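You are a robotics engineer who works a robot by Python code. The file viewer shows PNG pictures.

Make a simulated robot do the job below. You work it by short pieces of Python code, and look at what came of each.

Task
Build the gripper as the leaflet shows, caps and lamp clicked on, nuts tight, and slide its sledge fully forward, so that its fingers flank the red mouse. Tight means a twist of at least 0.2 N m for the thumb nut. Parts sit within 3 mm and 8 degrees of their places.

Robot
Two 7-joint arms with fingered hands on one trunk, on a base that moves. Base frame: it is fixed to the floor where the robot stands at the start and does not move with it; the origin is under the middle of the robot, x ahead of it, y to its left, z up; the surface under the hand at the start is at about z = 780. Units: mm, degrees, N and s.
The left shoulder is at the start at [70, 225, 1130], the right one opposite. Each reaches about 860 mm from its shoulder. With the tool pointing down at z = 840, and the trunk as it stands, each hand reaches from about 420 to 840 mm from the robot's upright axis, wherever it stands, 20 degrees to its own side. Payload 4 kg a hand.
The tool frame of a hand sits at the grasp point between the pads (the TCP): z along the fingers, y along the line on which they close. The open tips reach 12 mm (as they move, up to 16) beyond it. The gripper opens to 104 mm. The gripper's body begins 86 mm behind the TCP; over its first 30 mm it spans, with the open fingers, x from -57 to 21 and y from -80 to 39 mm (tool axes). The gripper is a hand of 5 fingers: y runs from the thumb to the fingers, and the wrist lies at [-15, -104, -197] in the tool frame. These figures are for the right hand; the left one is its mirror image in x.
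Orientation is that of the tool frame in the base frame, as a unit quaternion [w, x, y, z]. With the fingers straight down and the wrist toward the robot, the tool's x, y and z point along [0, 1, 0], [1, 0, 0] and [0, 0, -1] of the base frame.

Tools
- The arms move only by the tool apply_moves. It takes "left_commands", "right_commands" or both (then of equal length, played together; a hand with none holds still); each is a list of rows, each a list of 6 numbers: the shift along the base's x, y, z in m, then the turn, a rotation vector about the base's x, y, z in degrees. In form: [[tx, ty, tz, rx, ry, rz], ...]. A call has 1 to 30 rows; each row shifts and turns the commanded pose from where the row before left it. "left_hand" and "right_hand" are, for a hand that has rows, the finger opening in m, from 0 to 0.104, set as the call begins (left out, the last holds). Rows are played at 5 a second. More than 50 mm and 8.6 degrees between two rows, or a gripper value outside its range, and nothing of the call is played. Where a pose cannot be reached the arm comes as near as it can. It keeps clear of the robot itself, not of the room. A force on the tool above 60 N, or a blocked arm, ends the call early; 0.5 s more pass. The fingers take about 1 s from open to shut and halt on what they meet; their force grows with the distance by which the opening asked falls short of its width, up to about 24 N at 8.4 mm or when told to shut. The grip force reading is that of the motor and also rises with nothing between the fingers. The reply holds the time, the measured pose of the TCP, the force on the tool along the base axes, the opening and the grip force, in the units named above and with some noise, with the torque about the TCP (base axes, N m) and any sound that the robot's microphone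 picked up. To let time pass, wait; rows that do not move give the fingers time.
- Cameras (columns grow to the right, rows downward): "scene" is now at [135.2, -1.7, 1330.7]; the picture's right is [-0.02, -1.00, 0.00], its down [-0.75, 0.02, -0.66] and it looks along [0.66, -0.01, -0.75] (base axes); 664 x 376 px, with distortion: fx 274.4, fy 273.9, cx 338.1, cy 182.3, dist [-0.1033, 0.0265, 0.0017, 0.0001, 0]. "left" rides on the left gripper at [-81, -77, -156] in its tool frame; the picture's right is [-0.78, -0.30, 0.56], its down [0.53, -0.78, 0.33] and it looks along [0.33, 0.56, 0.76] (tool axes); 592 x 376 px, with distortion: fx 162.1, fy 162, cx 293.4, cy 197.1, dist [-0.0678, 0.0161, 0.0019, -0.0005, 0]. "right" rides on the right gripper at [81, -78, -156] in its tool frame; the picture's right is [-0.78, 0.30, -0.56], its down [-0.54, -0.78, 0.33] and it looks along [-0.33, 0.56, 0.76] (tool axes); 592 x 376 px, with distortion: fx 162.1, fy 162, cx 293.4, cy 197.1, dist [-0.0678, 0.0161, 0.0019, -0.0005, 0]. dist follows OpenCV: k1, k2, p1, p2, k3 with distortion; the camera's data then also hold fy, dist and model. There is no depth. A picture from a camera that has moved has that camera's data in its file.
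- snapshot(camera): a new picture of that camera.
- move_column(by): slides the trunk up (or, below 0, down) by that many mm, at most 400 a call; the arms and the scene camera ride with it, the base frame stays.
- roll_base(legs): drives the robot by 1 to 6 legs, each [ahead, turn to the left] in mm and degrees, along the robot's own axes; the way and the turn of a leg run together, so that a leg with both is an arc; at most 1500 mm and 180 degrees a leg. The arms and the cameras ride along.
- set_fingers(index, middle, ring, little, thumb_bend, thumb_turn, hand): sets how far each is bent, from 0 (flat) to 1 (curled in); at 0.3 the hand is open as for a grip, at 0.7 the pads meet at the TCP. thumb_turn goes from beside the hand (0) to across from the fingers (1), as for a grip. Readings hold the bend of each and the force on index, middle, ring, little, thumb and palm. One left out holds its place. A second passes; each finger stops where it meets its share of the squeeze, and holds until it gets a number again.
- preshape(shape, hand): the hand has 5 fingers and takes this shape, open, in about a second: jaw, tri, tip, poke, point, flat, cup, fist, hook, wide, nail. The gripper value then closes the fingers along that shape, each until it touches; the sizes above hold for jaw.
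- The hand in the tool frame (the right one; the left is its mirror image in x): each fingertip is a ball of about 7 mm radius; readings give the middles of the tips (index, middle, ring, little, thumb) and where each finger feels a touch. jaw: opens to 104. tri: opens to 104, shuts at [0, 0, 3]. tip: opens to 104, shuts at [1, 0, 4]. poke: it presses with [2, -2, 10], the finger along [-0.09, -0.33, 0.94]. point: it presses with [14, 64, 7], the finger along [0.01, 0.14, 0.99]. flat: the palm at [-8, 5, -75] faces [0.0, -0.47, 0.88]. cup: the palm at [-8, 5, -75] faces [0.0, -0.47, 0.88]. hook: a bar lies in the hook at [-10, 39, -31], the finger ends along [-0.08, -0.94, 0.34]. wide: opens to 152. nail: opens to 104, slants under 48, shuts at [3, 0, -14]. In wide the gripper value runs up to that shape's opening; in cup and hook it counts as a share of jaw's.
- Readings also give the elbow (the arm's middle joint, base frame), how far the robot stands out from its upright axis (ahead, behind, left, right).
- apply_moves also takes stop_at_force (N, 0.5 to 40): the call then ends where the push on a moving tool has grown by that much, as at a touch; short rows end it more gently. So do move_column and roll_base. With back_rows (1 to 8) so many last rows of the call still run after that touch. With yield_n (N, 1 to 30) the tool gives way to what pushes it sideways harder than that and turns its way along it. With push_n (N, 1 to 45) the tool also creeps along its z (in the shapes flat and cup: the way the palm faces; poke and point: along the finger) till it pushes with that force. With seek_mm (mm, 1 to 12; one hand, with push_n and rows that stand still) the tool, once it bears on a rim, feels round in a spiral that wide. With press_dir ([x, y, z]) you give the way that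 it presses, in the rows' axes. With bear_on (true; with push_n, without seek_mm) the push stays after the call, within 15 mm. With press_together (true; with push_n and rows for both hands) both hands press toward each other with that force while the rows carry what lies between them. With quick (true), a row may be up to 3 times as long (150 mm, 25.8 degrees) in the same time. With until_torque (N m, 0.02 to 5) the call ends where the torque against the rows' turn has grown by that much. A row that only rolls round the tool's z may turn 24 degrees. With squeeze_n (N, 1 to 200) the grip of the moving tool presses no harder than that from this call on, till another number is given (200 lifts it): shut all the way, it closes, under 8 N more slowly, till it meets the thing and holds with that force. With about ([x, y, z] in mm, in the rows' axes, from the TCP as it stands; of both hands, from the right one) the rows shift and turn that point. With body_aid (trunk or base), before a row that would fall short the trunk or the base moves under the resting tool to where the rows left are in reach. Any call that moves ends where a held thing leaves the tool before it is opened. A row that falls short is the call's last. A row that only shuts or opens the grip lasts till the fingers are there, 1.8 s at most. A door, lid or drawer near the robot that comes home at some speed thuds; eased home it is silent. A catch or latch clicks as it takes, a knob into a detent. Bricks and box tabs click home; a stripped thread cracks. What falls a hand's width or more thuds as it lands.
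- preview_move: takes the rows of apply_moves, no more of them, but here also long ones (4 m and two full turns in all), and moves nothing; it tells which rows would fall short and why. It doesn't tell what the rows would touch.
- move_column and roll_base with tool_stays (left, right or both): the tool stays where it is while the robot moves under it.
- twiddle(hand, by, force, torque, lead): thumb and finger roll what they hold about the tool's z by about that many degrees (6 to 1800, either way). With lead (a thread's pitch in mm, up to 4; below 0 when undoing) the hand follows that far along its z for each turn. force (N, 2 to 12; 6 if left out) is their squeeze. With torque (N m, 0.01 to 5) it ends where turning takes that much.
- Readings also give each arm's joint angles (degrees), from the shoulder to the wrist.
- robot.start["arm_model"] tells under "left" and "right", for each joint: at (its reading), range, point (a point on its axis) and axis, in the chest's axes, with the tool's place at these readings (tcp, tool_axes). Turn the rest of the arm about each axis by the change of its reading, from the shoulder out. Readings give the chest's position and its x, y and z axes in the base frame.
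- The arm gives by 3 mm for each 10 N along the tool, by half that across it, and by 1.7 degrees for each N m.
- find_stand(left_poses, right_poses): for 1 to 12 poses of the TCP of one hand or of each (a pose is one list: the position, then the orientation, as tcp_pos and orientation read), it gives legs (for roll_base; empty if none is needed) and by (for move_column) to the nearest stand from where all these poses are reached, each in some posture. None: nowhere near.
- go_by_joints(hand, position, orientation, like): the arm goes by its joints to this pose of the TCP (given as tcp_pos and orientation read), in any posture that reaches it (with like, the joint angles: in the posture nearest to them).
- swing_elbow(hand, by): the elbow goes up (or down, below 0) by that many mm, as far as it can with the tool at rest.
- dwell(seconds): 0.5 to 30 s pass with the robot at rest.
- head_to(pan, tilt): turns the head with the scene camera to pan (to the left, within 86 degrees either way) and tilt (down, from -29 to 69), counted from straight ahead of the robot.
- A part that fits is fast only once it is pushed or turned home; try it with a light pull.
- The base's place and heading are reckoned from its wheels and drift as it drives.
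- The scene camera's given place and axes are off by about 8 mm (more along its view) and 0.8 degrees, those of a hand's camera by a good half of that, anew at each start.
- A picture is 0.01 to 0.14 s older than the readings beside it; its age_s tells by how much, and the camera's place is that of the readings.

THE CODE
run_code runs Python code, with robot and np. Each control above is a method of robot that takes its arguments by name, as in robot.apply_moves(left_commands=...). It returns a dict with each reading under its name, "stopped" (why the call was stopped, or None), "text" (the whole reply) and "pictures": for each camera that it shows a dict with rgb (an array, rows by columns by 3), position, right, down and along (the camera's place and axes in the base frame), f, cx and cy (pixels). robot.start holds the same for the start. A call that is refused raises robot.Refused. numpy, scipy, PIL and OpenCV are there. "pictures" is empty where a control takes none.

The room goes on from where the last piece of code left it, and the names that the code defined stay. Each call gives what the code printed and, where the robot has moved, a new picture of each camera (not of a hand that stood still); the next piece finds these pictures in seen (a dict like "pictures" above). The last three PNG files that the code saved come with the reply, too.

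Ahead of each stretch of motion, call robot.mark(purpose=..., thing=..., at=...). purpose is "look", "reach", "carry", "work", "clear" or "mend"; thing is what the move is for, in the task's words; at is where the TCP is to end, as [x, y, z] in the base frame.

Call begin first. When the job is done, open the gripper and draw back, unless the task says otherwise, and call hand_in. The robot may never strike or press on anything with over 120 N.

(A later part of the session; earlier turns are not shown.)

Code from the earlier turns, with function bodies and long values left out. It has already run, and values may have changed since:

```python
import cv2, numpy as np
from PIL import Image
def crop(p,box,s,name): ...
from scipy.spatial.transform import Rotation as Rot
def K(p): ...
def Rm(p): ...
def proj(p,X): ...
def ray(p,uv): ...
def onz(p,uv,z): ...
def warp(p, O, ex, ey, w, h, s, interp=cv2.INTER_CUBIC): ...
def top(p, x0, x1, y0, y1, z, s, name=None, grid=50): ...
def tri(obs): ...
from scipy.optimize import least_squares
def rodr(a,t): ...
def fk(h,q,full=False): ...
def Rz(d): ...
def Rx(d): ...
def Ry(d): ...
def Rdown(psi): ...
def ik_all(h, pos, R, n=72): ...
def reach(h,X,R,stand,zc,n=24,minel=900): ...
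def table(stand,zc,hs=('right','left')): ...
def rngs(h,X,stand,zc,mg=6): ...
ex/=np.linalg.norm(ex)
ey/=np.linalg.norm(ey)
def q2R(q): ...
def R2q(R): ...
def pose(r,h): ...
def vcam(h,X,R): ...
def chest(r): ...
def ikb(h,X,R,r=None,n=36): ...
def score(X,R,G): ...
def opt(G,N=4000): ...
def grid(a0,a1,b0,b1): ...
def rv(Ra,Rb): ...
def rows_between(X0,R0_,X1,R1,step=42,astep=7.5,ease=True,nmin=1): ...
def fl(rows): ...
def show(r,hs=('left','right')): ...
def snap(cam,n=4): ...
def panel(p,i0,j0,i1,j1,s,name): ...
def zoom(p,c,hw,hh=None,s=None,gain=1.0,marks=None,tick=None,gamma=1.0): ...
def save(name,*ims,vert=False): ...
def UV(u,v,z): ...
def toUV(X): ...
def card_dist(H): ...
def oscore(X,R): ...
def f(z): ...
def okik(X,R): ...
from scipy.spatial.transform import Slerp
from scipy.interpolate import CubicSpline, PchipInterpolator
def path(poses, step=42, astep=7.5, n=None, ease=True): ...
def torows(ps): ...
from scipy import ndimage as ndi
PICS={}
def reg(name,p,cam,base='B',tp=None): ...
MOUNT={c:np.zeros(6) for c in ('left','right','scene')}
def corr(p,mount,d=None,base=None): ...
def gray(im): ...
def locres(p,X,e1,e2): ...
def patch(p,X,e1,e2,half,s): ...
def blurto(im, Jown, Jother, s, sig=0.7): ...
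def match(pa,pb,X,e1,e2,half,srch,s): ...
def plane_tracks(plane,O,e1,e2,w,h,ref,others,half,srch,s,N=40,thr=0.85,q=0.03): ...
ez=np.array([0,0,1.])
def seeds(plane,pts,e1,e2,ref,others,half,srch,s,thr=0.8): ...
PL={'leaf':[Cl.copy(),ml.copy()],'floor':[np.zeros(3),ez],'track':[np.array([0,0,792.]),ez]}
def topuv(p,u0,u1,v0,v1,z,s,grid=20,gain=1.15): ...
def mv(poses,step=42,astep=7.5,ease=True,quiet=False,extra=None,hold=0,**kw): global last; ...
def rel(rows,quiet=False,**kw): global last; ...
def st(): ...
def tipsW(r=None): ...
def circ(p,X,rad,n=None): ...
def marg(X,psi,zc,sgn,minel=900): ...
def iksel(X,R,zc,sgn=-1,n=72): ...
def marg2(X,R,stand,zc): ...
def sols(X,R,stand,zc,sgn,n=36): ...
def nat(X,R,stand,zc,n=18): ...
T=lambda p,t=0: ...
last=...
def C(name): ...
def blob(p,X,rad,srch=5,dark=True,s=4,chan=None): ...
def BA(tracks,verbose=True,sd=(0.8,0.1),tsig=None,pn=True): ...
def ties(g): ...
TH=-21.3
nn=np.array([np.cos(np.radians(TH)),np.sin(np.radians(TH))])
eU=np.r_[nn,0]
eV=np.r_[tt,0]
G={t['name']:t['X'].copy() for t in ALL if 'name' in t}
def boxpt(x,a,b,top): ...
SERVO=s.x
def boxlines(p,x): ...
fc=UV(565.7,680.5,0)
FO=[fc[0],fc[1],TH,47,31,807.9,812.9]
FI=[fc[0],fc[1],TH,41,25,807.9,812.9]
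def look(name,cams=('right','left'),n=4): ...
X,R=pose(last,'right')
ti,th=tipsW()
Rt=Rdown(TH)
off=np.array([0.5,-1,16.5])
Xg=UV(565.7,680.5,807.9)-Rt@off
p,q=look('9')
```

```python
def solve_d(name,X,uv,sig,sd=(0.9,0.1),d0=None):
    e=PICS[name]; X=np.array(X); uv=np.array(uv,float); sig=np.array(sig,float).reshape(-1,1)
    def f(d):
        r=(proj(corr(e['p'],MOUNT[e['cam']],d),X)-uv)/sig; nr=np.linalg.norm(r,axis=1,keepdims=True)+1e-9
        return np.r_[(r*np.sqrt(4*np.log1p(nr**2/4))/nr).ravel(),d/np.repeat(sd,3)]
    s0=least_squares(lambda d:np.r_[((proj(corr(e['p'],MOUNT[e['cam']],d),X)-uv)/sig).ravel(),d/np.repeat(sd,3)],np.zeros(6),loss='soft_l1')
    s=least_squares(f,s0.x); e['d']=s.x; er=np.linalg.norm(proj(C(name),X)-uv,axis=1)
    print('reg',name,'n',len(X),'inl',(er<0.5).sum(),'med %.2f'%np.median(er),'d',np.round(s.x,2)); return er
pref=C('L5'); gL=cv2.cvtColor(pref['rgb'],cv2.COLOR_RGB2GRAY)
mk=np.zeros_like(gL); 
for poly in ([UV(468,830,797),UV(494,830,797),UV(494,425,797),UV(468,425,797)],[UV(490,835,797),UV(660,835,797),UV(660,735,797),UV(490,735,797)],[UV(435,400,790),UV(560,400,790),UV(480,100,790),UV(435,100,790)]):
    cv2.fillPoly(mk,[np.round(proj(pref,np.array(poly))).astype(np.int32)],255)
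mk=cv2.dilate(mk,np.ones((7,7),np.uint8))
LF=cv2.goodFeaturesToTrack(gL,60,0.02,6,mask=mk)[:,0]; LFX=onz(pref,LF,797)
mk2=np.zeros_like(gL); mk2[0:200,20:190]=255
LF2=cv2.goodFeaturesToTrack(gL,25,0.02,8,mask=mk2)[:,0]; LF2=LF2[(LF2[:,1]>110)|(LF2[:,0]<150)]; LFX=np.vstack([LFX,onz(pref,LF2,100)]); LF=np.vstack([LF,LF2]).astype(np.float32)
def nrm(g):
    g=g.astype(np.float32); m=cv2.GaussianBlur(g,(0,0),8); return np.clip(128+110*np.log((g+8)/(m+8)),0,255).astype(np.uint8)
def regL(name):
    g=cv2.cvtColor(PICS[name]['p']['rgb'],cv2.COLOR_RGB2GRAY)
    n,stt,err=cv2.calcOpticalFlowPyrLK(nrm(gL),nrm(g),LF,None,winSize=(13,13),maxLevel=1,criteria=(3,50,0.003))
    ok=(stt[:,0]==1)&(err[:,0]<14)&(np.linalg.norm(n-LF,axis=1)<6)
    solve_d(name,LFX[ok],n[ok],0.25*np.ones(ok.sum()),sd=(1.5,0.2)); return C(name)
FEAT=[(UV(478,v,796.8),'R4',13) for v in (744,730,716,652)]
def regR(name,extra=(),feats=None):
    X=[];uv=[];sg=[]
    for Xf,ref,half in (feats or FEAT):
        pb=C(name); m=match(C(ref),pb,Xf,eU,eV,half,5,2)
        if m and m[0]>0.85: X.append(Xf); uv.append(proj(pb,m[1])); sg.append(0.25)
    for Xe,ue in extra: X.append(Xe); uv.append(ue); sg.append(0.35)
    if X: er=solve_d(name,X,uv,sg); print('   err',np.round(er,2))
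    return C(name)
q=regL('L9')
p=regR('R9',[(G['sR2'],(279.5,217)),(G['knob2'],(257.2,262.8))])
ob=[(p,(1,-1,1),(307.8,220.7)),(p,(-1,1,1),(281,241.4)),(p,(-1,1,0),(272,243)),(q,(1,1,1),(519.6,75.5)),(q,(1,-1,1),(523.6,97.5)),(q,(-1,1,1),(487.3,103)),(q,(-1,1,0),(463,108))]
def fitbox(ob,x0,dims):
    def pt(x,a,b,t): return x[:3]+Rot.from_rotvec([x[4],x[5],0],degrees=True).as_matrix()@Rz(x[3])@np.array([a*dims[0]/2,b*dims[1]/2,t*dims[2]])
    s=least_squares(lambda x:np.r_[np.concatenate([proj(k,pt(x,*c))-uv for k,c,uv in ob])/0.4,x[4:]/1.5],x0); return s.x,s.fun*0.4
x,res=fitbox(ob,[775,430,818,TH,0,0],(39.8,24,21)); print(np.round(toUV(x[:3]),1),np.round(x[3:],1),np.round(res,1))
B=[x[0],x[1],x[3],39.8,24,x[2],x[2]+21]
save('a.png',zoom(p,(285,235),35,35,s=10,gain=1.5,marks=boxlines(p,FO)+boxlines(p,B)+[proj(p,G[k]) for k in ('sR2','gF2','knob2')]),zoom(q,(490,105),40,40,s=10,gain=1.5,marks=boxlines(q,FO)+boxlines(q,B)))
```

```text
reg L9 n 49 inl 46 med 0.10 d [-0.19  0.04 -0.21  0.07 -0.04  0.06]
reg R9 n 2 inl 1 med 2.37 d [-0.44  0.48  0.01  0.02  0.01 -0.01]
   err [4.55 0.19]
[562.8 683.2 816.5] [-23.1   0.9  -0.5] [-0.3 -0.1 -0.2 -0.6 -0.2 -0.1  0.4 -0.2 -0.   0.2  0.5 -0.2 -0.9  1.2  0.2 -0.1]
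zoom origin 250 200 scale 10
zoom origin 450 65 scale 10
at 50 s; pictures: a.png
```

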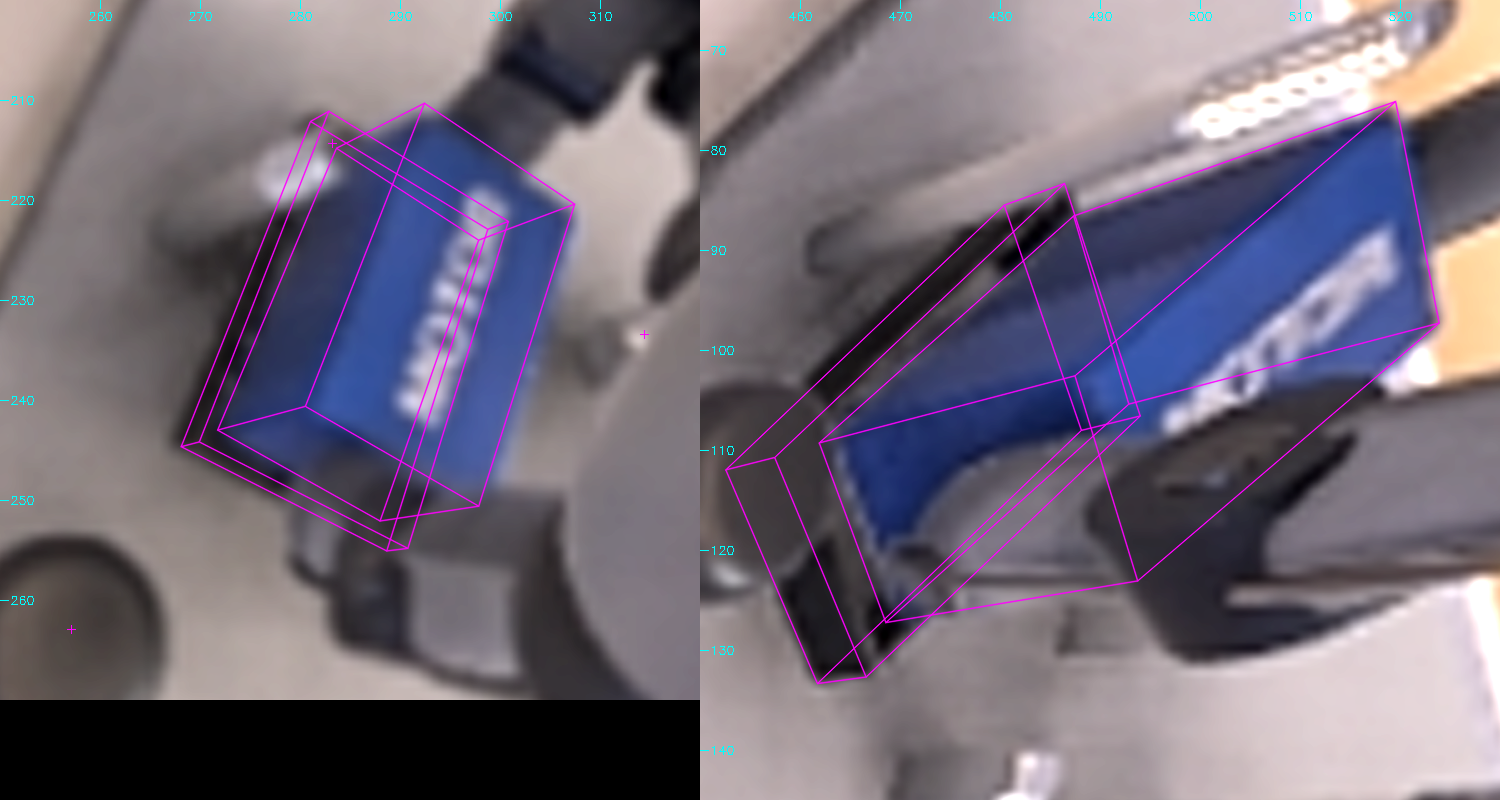

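```python
PICS['R9']['d']=np.zeros(6)
for Xf,ref,half in FEAT:
    print([ (None if m is None else (round(float(m[0]),2),np.round(toUV(m[1])-toUV(Xf),1))) for m in [match(C(r_),C('R9'),Xf,eU,eV,half,5,2) for r_ in ('R4','L5','R3')]])
save('a.png',*[topuv(C(k),460,680,410,850,796.8,2.4) for k in ('R4','R9')],vert=True)
```

```text
[(0.63, array([-0.7, -0.2,  0. ])), (0.25, array([-0.5, -0.2,  0. ])), (0.56, array([-0.5, -0.2,  0. ]))]
[(0.65, array([-0.6, -0.1,  0. ])), (0.32, array([-0.5, -0.2,  0. ])), (0.61, array([-0.6, -0.2,  0. ]))]
[(0.67, array([-0.6, -0.3,  0. ])), (0.47, array([-0.6, -0.4,  0. ])), (0.68, array([-0.6, -0.2,  0. ]))]
[(0.77, array([-0.9, -0.8,  0. ])), (0.61, array([-1. , -0.5,  0. ])), None]
at 50 s; pictures: a.png
```

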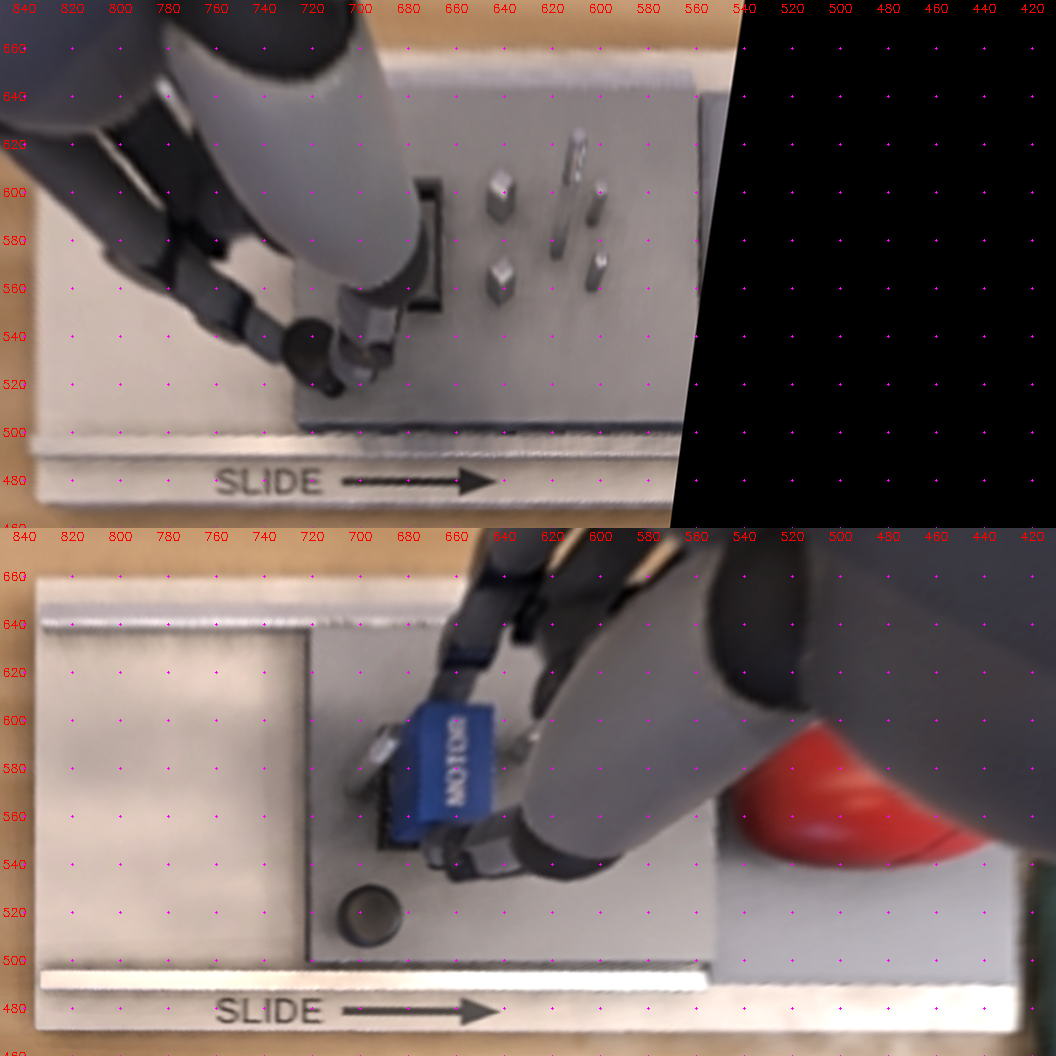

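```python
FEAT=[(UV(479.5,v,796.8),'R4',7.5) for v in (754,742,730,720,706,655,647)]
p=regR('R9',[(G['knob2'],(257.2,262.8))])
x,res=fitbox([(p if k is ob[0][0] else k,c,uv) for k,c,uv in ob],[775,430,818,TH,0,0],(39.8,24,21)); print(np.round(toUV(x[:3]),1),np.round(x[3:],1))
d=eU*2.0+eV*(-3.0)
rel([[*d[:2],-1,0,0,0.8],[0,0,0]])
p,q=look('10'); q=regL('L10'); p=regR('R10')
save('a.png',zoom(p,(285,235),35,35,s=10,gain=1.5,marks=boxlines(p,FI)),zoom(q,(490,105),40,40,s=10,gain=1.5,marks=boxlines(q,FI)))
```

```text
reg R9 n 7 inl 6 med 0.12 d [ 0.23 -0.21 -0.93  0.01 -0.03  0.05]
   err [0.12 0.03 0.04 0.07 0.15 0.36 1.16]
[563.8 682.9 816. ] [-23.1   0.9  -0.7]
t 50.3 stop: None | X [776.  425.5 833.4] uv [568.4 678.3] psi -21.0 z [0.001 0.003] F [0.6, -0.8, -0.1] T [-0.03, -0.01, 0.02] w 32.2 g 7.7
   tips [0.3, 23.0, 4.5] [-0.6, -27.2, 3.1] ff [7.5, 0.1, 0.1, 0.0, 7.5, 0.1] q [63.6, -4.9, -85.1, 68.7, 25.8, -87.2, 91.8] el [544.1, 166.9, 1054.3]
   >> right_touch: [[-0.2, 18.4, 3.7], -, -, -, [-0.5, -21.3, 3.2]]
reg L10 n 49 inl 46 med 0.09 d [-0.22  0.1  -0.22  0.06 -0.03  0.05]
reg R10 n 6 inl 6 med 0.07 d [-0.53  0.28 -0.29  0.02  0.02  0.03]
   err [0.07 0.06 0.08 0.04 0.1  0.16]
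zoom origin 250 200 scale 10
zoom origin 450 65 scale 10
at 50 s; pictures: scene, right, a.png
```

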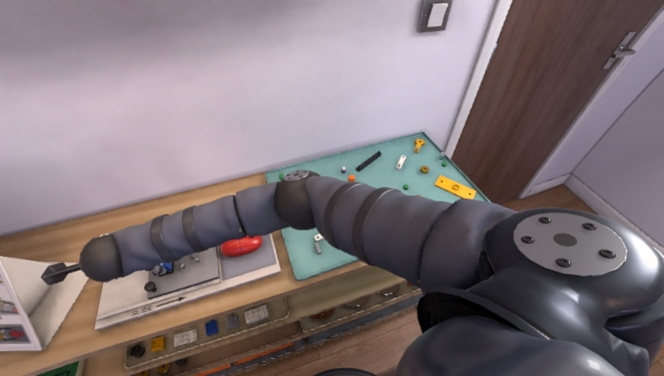

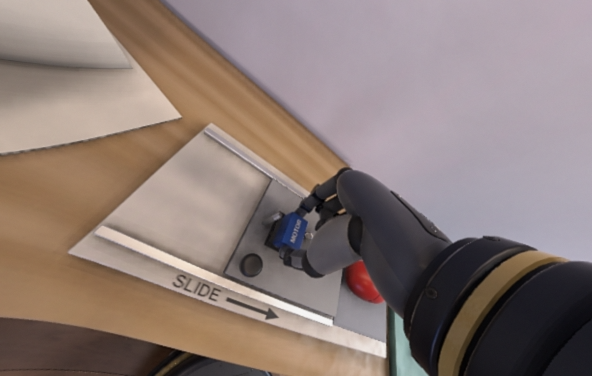

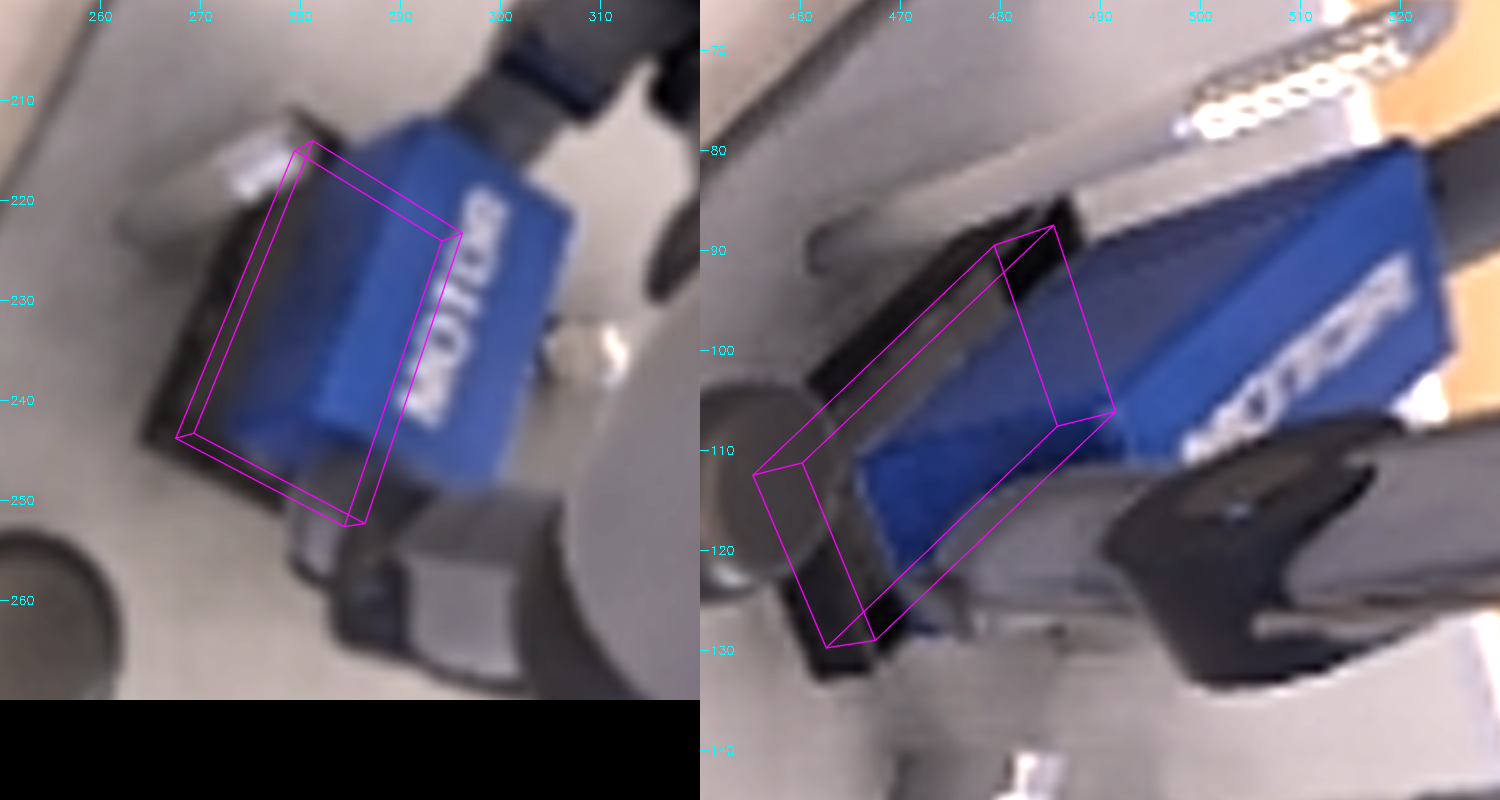

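```python
def camtool(name):
    # tool pose implied by the registered right camera
    e=PICS[name]; p=C(name); M=Rm(p).T@Rot.from_rotvec(MOUNT['right'][3:],degrees=True).as_matrix().T
    pos=p['position']-M@MOUNT['right'][:3]; R=M@CR.T; return pos-R@CT,R
ks=[k for k in PICS if PICS[k]['cam']=='right' and PICS[k]['tp'] is not None]
CT=np.mean([PICS[k]['tp'][1].T@(PICS[k]['p']['position']-PICS[k]['tp'][0]) for k in ks],0)
CR=Rot.from_matrix(np.array([PICS[k]['tp'][1].T@Rm(PICS[k]['p']).T for k in ks])).mean().as_matrix(); print(CT)
for k in ('R9','R10'): print(k,np.round(toUV(camtool(k)[0]),1))
d=eU*(-1.0)+eV*2.0
rel([[*(d[:2]/3),-0.4,0,0,0.3]]*3+[[0,0,0]])
p,q=look('11'); q=regL('L11'); p=regR('R11'); print(np.round(toUV(camtool('R11')[0]),1))
```

```text
[  81.62857644  -77.97268059 -156.08294128]
R9 [565.4 682.7 834. ]
R10 [567.4 678.6 833.3]
t 51.2 stop: None | X [774.6 426.4 833.1] uv [566.8 678.6] psi -20.1 z [0.004 0.001] F [-0.1, -0.3, -0.8] T [0.0, 0.02, 0.0] w 32.2 g 8.1
   tips [0.3, 23.0, 4.5] [-0.6, -27.2, 3.1] ff [7.5, 0.1, 0.0, 0.0, 7.5, 0.0] q [63.6, -4.8, -85.3, 68.8, 25.8, -86.8, 91.3] el [544.1, 166.9, 1054.3]
   >> right_touch: [[-0.1, 19.0, 3.5], -, -, -, [0.1, -21.1, 2.7]]
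reg L11 n 49 inl 47 med 0.09 d [-0.2   0.01 -0.24  0.06 -0.03  0.06]
reg R11 n 6 inl 6 med 0.09 d [ 0.58 -0.91  0.03 -0.03 -0.03  0.07]
   err [0.12 0.05 0.07 0.04 0.19 0.29]
[566.3 679.3 832.9]
at 51 s; pictures: scene
```

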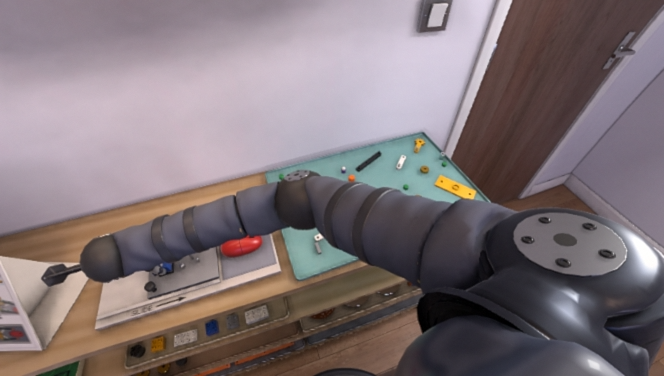

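```python
d=eU*0.6+eV*0.9
rel([[*d[:2],-1.5]]+[[0,0,-2]]*5,stop_at_force=3)
p,q=look('12'); q=regL('L12'); p=regR('R12'); print(np.round(toUV(camtool('R12')[0]),1))
B=[fc[0],fc[1],TH,39.8,24,807.9,829]
save('a.png',zoom(p,(285,235),35,35,s=10,gain=1.5,marks=boxlines(p,B)),zoom(q,(490,105),40,40,s=10,gain=1.5,marks=boxlines(q,B)))
```

```text
t 53.2 stop: stopped in row 6 (right hand): the force on the tool changed by as much as was asked; the commanded pose now lies on the row's line, as far along as the tool got | X [776.  428.3 823.9] uv [567.4 680.9] psi -20.4 z [0.003 0.002] F [1.8, 0.7, 0.9] T [0.01, -0.02, 0.0] w 32.4 g 8.0
   tips [0.3, 23.0, 4.5] [-0.6, -27.2, 3.1] ff [8.9, 0.1, 0.1, 0.0, 7.6, 0.0] q [62.9, -5.2, -85.4, 67.4, 25.2, -85.6, 91.2] el [541.0, 168.0, 1054.7]
   >> right_touch: [[0.1, 19.0, 3.7], -, -, -, [0.2, -20.9, 3.1]]
   >> stopped in row 6 (right hand): the force on the tool changed by as much as was asked; the commanded pose now lies on the row's line, as far along as the tool got
reg L12 n 48 inl 44 med 0.10 d [-0.18  0.05 -0.26  0.06 -0.02  0.04]
reg R12 n 6 inl 6 med 0.08 d [ 0.26 -0.44 -0.07 -0.01 -0.01  0.05]
   err [0.08 0.04 0.08 0.03 0.15 0.2 ]
[567.6 680.6 824.4]
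zoom origin 250 200 scale 10
zoom origin 450 65 scale 10
at 53 s; pictures: scene, right, a.png
```

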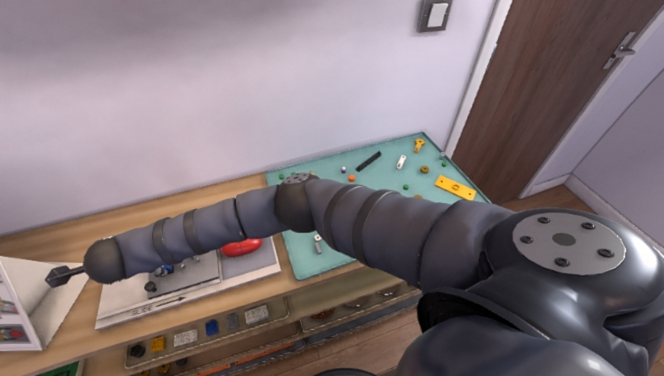

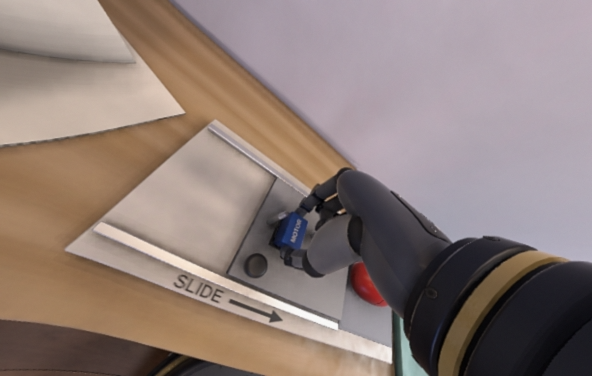

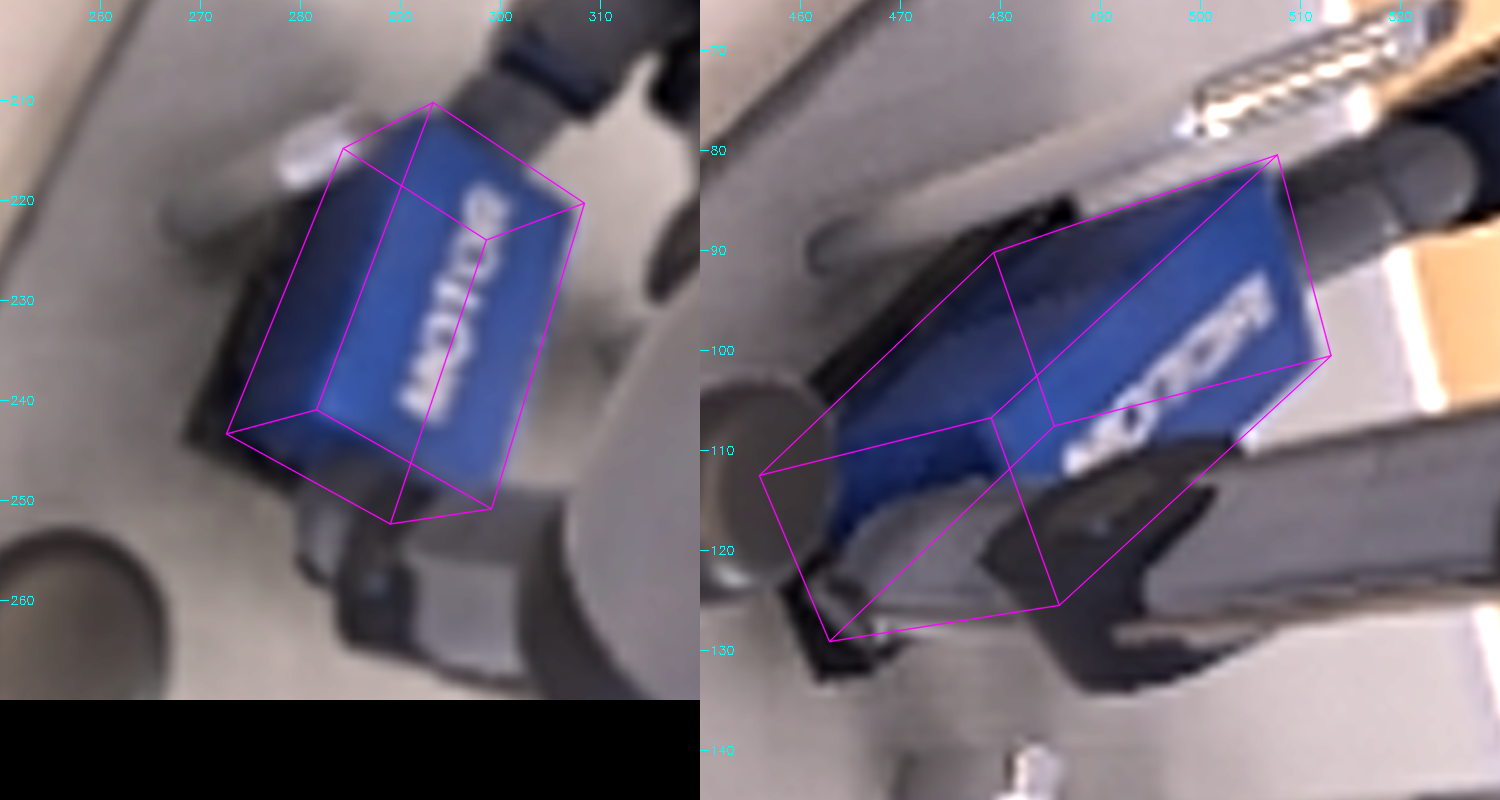

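```python
robot.mark(purpose="work",thing="motor",at=[776,428,824])
rel([[0,0,0]]*4,push_n=6)
save('a.png',*[topuv(C(k),670,770,220,290,796,7,grid=10) for k in ('R6','R7','R5')])
save('b.png',*[topuv(C(k),530,610,590,670,818.8,7,grid=10,gain=1.3) for k in ('R4','L5')],topuv(C('R3'),530,610,689,769,818.8,7,grid=10,gain=1.3))
```

```text
t 54.1 stop: None | X [775.5 428.  823.6] uv [567.1 680.5] psi -20.2 z [0.003 0.002] F [1.2, 1.1, 5.9] T [0.05, 0.0, -0.05] w 32.5 g 7.6
   tips [0.3, 23.0, 4.5] [0.1, -26.0, 2.7] ff [9.2, 0.1, 0.0, 0.1, 7.9, 0.0] q [62.7, -5.2, -85.4, 67.4, 25.0, -85.4, 91.2] el [539.5, 168.9, 1051.6]
   >> right_touch: [[-0.5, 19.5, 4.2], -, -, -, [-0.7, -21.4, 3.5]]
at 54 s; pictures: scene, a.png, b.png
```

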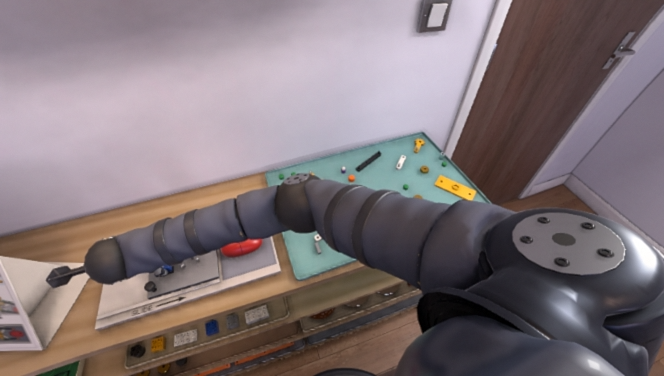

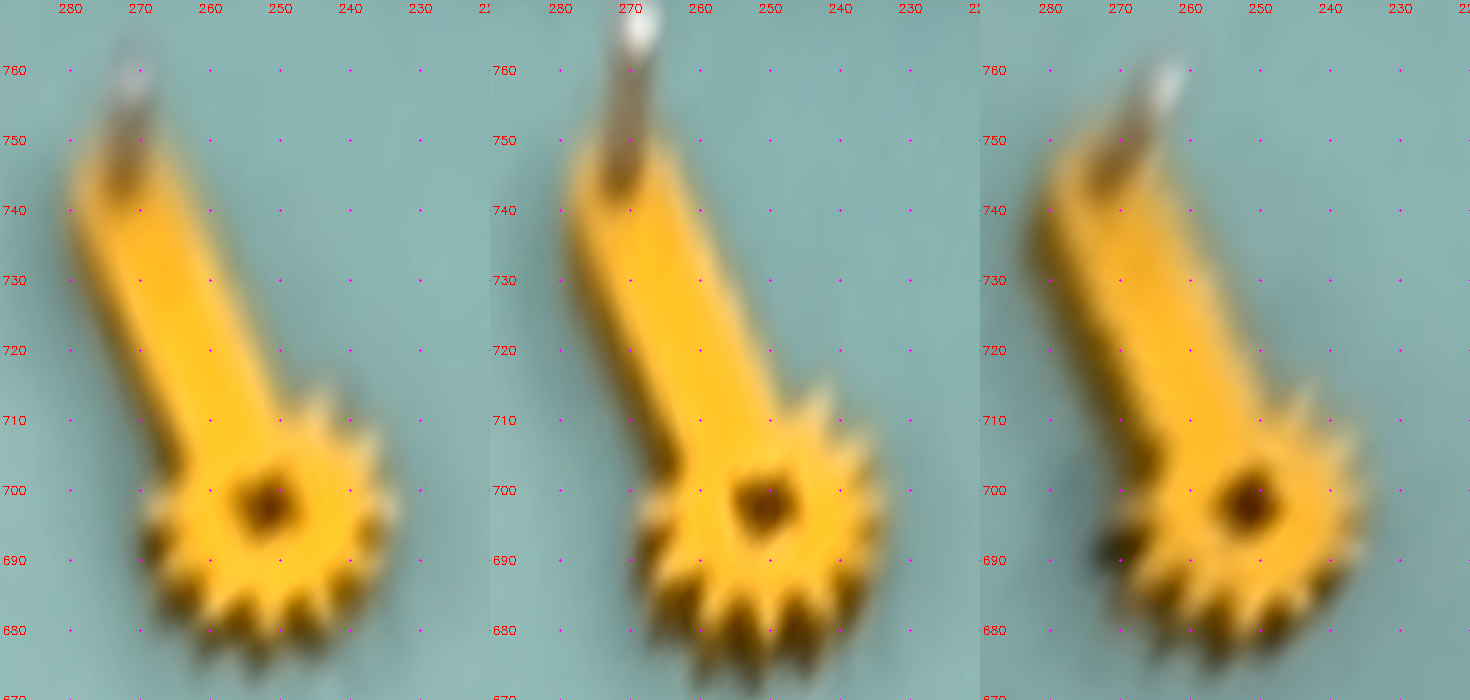

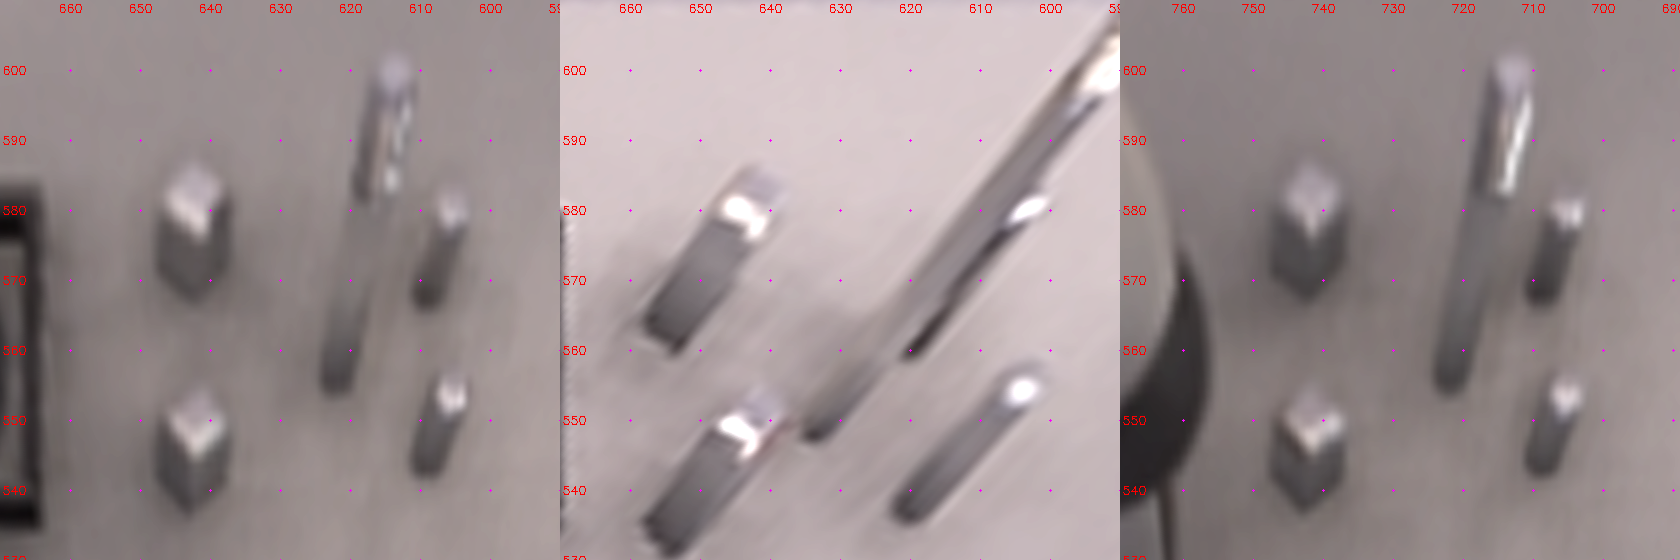

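```python
cL,mL=PL['leaf']; e1=np.cross(mL,ez); e1/=np.linalg.norm(e1); e1*=np.sign(e1@ex); e2=np.cross(mL,e1); e2*=np.sign(e2@ey)
pL=C('L1'); d=ray(pL,[403,222])[0]; Xc=pL['position']+d*((cL-pL['position'])@mL)/(d@mL)
im=warp(pL,Xc-e1*65-e2*35,e1,e2,130,70,12,cv2.INTER_LANCZOS4).astype(np.float32)
im2=np.clip(255*(im/160)**0.75,0,255).astype(np.uint8); Image.fromarray(im2).save('a.png')
g=im[...,1]-(im[...,0]+im[...,2])/2; g=ndi.gaussian_filter(g,7)
o=ndi.gaussian_filter(im[...,0]-im[...,2],7)
from scipy.ndimage import maximum_filter
for nm,a,thr in (('green',g,5),('orange',o,35)):
    mx=(a==maximum_filter(a,45))&(a>thr); print(nm,[(int(i),int(j),round(float(a[j,i]))) for j,i in zip(*np.nonzero(mx))])
crop(C('L12'),(400,40,592,240),6,'b.png')
```

```text
green [(818, 302, 8), (933, 311, 6), (716, 460, 6), (709, 503, 6), (577, 504, 6), (814, 643, 6)]
orange [(1136, 327, 55), (1206, 436, 70), (708, 444, 106), (582, 453, 106), (1110, 482, 77), (710, 503, 106), (1208, 509, 71), (1136, 619, 46)]
at 54 s; pictures: a.png, b.png
```

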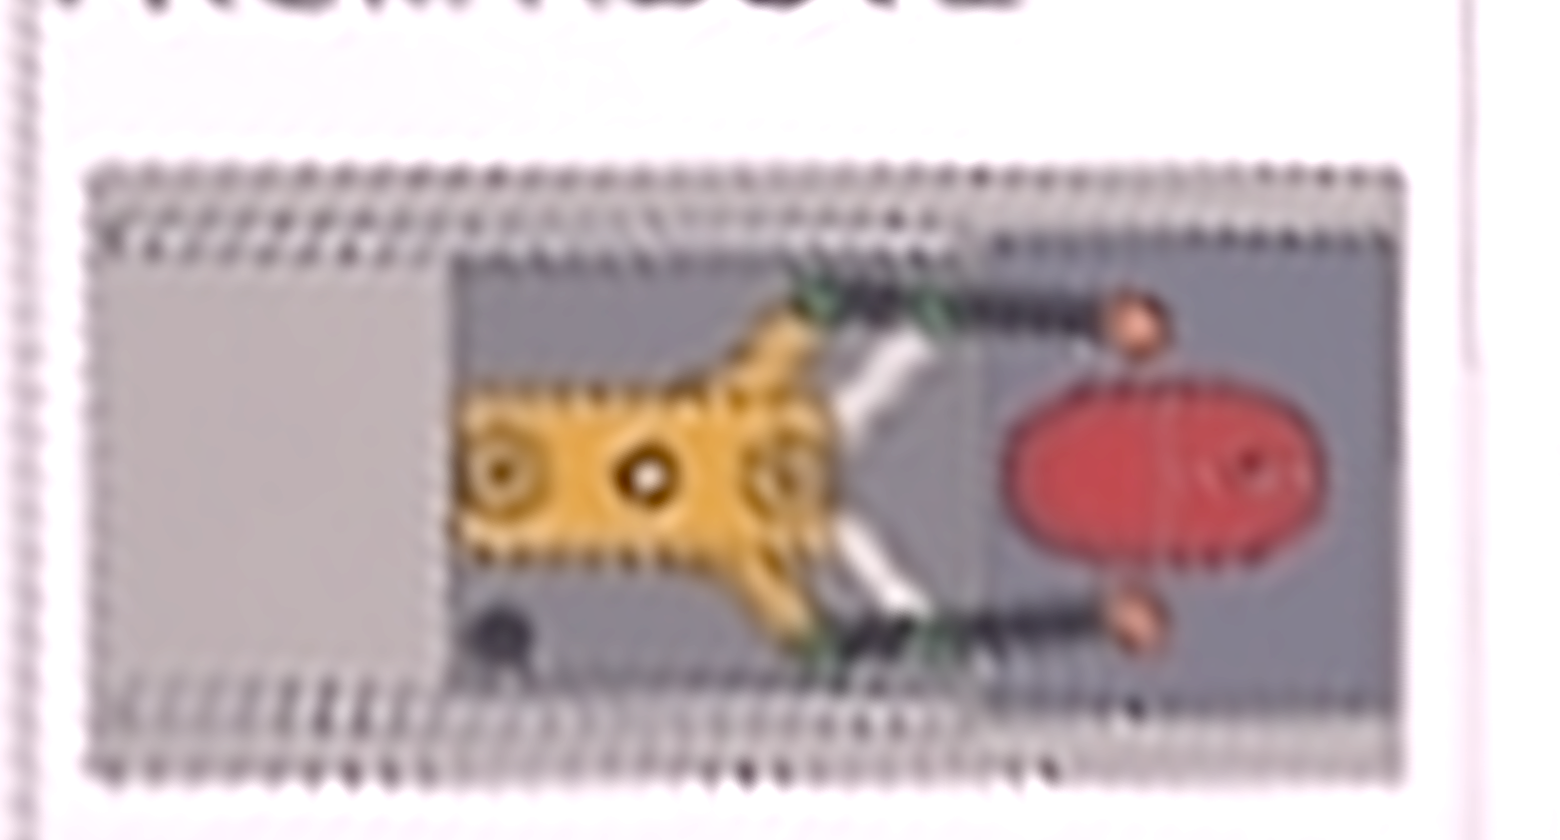

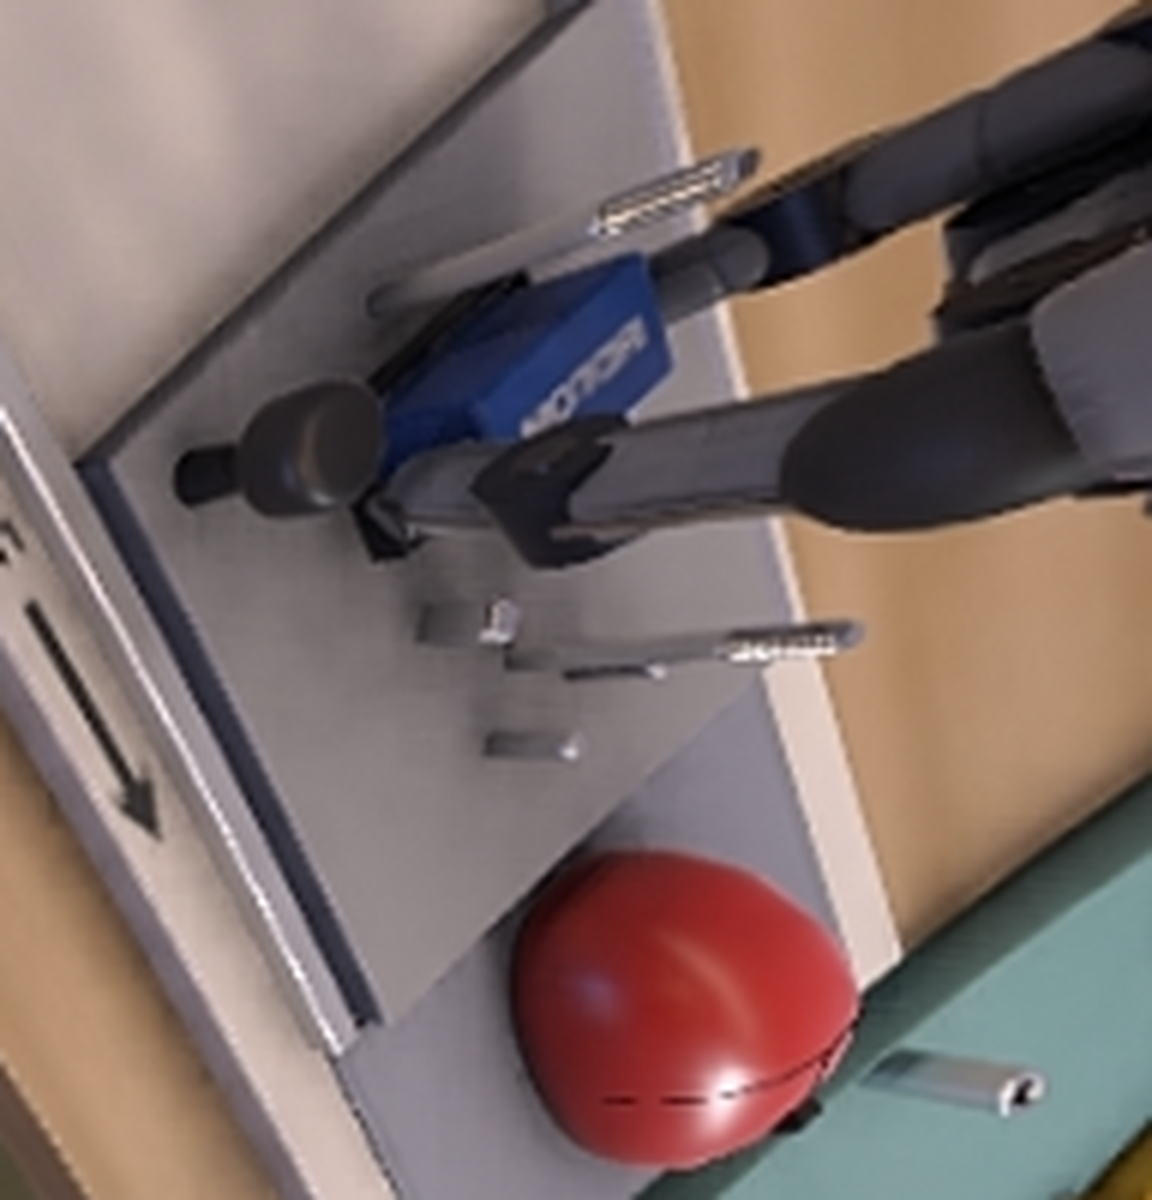

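```python
save('a.png',topuv(C('R6'),760,860,280,460,788,4,grid=10),topuv(C('R9'),760,860,560,740,788,4,grid=10))
HS=np.array([(0,20,4,7),(0,-22,3,7),(4,37,-40,11),(8,25,-85,14),(-45,25,-85,13),(-45,25,-50,11),(-20,28,-35,11),(0,-28,-20,11),(0,-45,-70,22),(-20,-50,-120,38),(-15,-104,-197,42),(81,-78,-156,32)],float)
def chk(poses,step=42):
    ps=path([pose(last,'right')]+[(np.array(X,float),R) for X,R in poses],step)
    mu=[round(((X+HS[:,:3]@R.T)[:,:2]@nn+HS[:,3]).max()) for X,R in ps]
    print('rows',len(ps)-1,'max u',mu); rows=torows(ps)
    if len(rows)>30: rows=torows(ps[::2]+([ps[-1]] if len(ps)%2==0 else []))
    print(robot.preview_move(right_commands=rows)['text'][:600])
gA=UV(697.7,251.3,796); hA=2.8
XA=gA+Rz(hA)@[25,0,0]; RA=T(hA+90,-14)
X0,R0_=pose(last,'right')
way=[(X0+[0,0,25],R0_),(UV(575,655,880),T(-14)),(UV(680,380,875),T(60,-10)),(XA+[0,0,28],RA)]
chk(way); print(XA)
```

```text
rows 17 max u [615, 615, 621, 631, 645, 657, 670, 682, 693, 704, 713, 722, 729, 736, 741, 750, 765, 775]
every row is in reach
right fingertips at the last pose, as now bent (base frame): [[766.0, 5.0, 819.0], [760.0, -20.0, 882.0], [774.0, -22.0, 893.0], [785.0, -23.0, 899.0], [768.0, -44.0, 820.0]]
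[766.29615714 -18.08513376 796.        ]
at 54 s; pictures: scene, a.png
```

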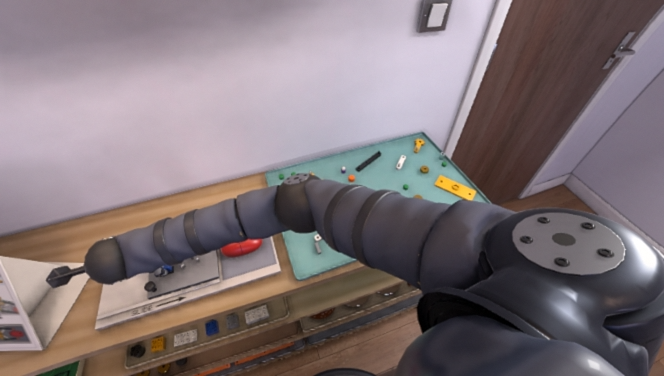

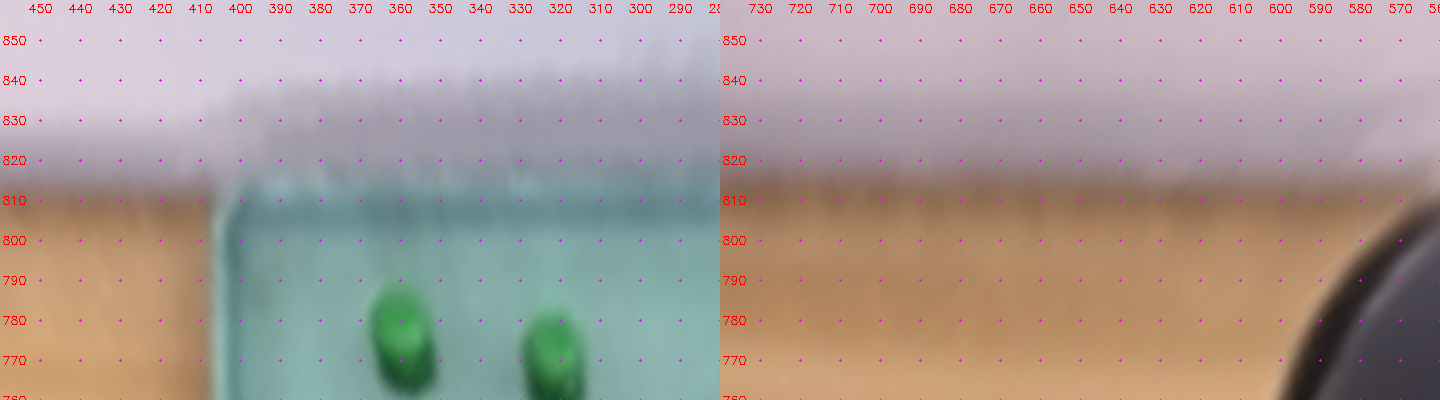

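```python
def path(poses,step=42,astep=7.5,n=None,ease=True):
    Xs=np.array([p[0] for p in poses],float); Rs=Rot.from_matrix(np.array([p[1] for p in poses]))
    seg=np.maximum(np.linalg.norm(np.diff(Xs,axis=0),axis=1)/step,np.degrees((Rs[1:]*Rs[:-1].inv()).magnitude())/astep)+1e-3
    t=np.r_[0,np.cumsum(seg)]; fx=PchipInterpolator(t,Xs); fr=Slerp(t,Rs)
    N=n or max(1,int(np.ceil(t[-1]))+(2 if ease and t[-1]>1.5 else (1 if ease and t[-1]>0.5 else 0)))
    while True:
        wt=np.ones(N)
        if ease and N>=4: wt[0]=0.5; wt[-2]=0.5; wt[-1]=0.15
        elif ease and N>=2: wt[-1]=0.35
        ts=np.clip(np.r_[0,np.cumsum(wt)]/wt.sum()*t[-1],0,t[-1])
        X=fx(ts); R=fr(ts)
        if np.linalg.norm(np.diff(X,axis=0),axis=1).max()<min(49,step*1.17) and np.degrees((R[1:]*R[:-1].inv()).magnitude()).max()<8.4 or n: break
        N+=1
    return [(X[i],R[i].as_matrix()) for i in range(N+1)]
robot.mark(purpose="clear",thing="motor",at=[776,428,850])
rel([[0,0,1.5],[0,0,0],[0,0,6],[0,0,20]],right_hand=0.052,quiet=True)
robot.mark(purpose="reach",thing="gear arm",at=[766,-18,799])
mv(way[1:],right_hand=0.030)
p,q=look('13'); q=regL('L13')
save('a.png',topuv(p,670,770,220,300,796,8,grid=10),zoom(q,(490,115),45,45,s=9,gain=1.3,marks=boxlines(q,B)))
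```

```text
t 59.5 stop: None | X [765.1 -17.3 825.1] uv [719.1 261.8] psi 93.1 z [0.24  0.016] F [-0.1, 0.5, 0.5] T [0.02, 0.01, -0.03] w 31.0 g 0.0
   tips [0.1, 22.5, 3.8] [0.7, -22.6, 3.4] ff [0.0, 0.0, 0.0, 0.0, 0.0, 0.0] q [64.7, 48.5, -78.1, 53.9, 122.0, -68.5, -111.0] el [440.4, -106.8, 1103.8]
reg L13 n 49 inl 47 med 0.07 d [-0.28  0.09 -0.18  0.06 -0.04  0.06]
zoom origin 445 70 scale 9
at 59 s; pictures: scene, right, a.png
```

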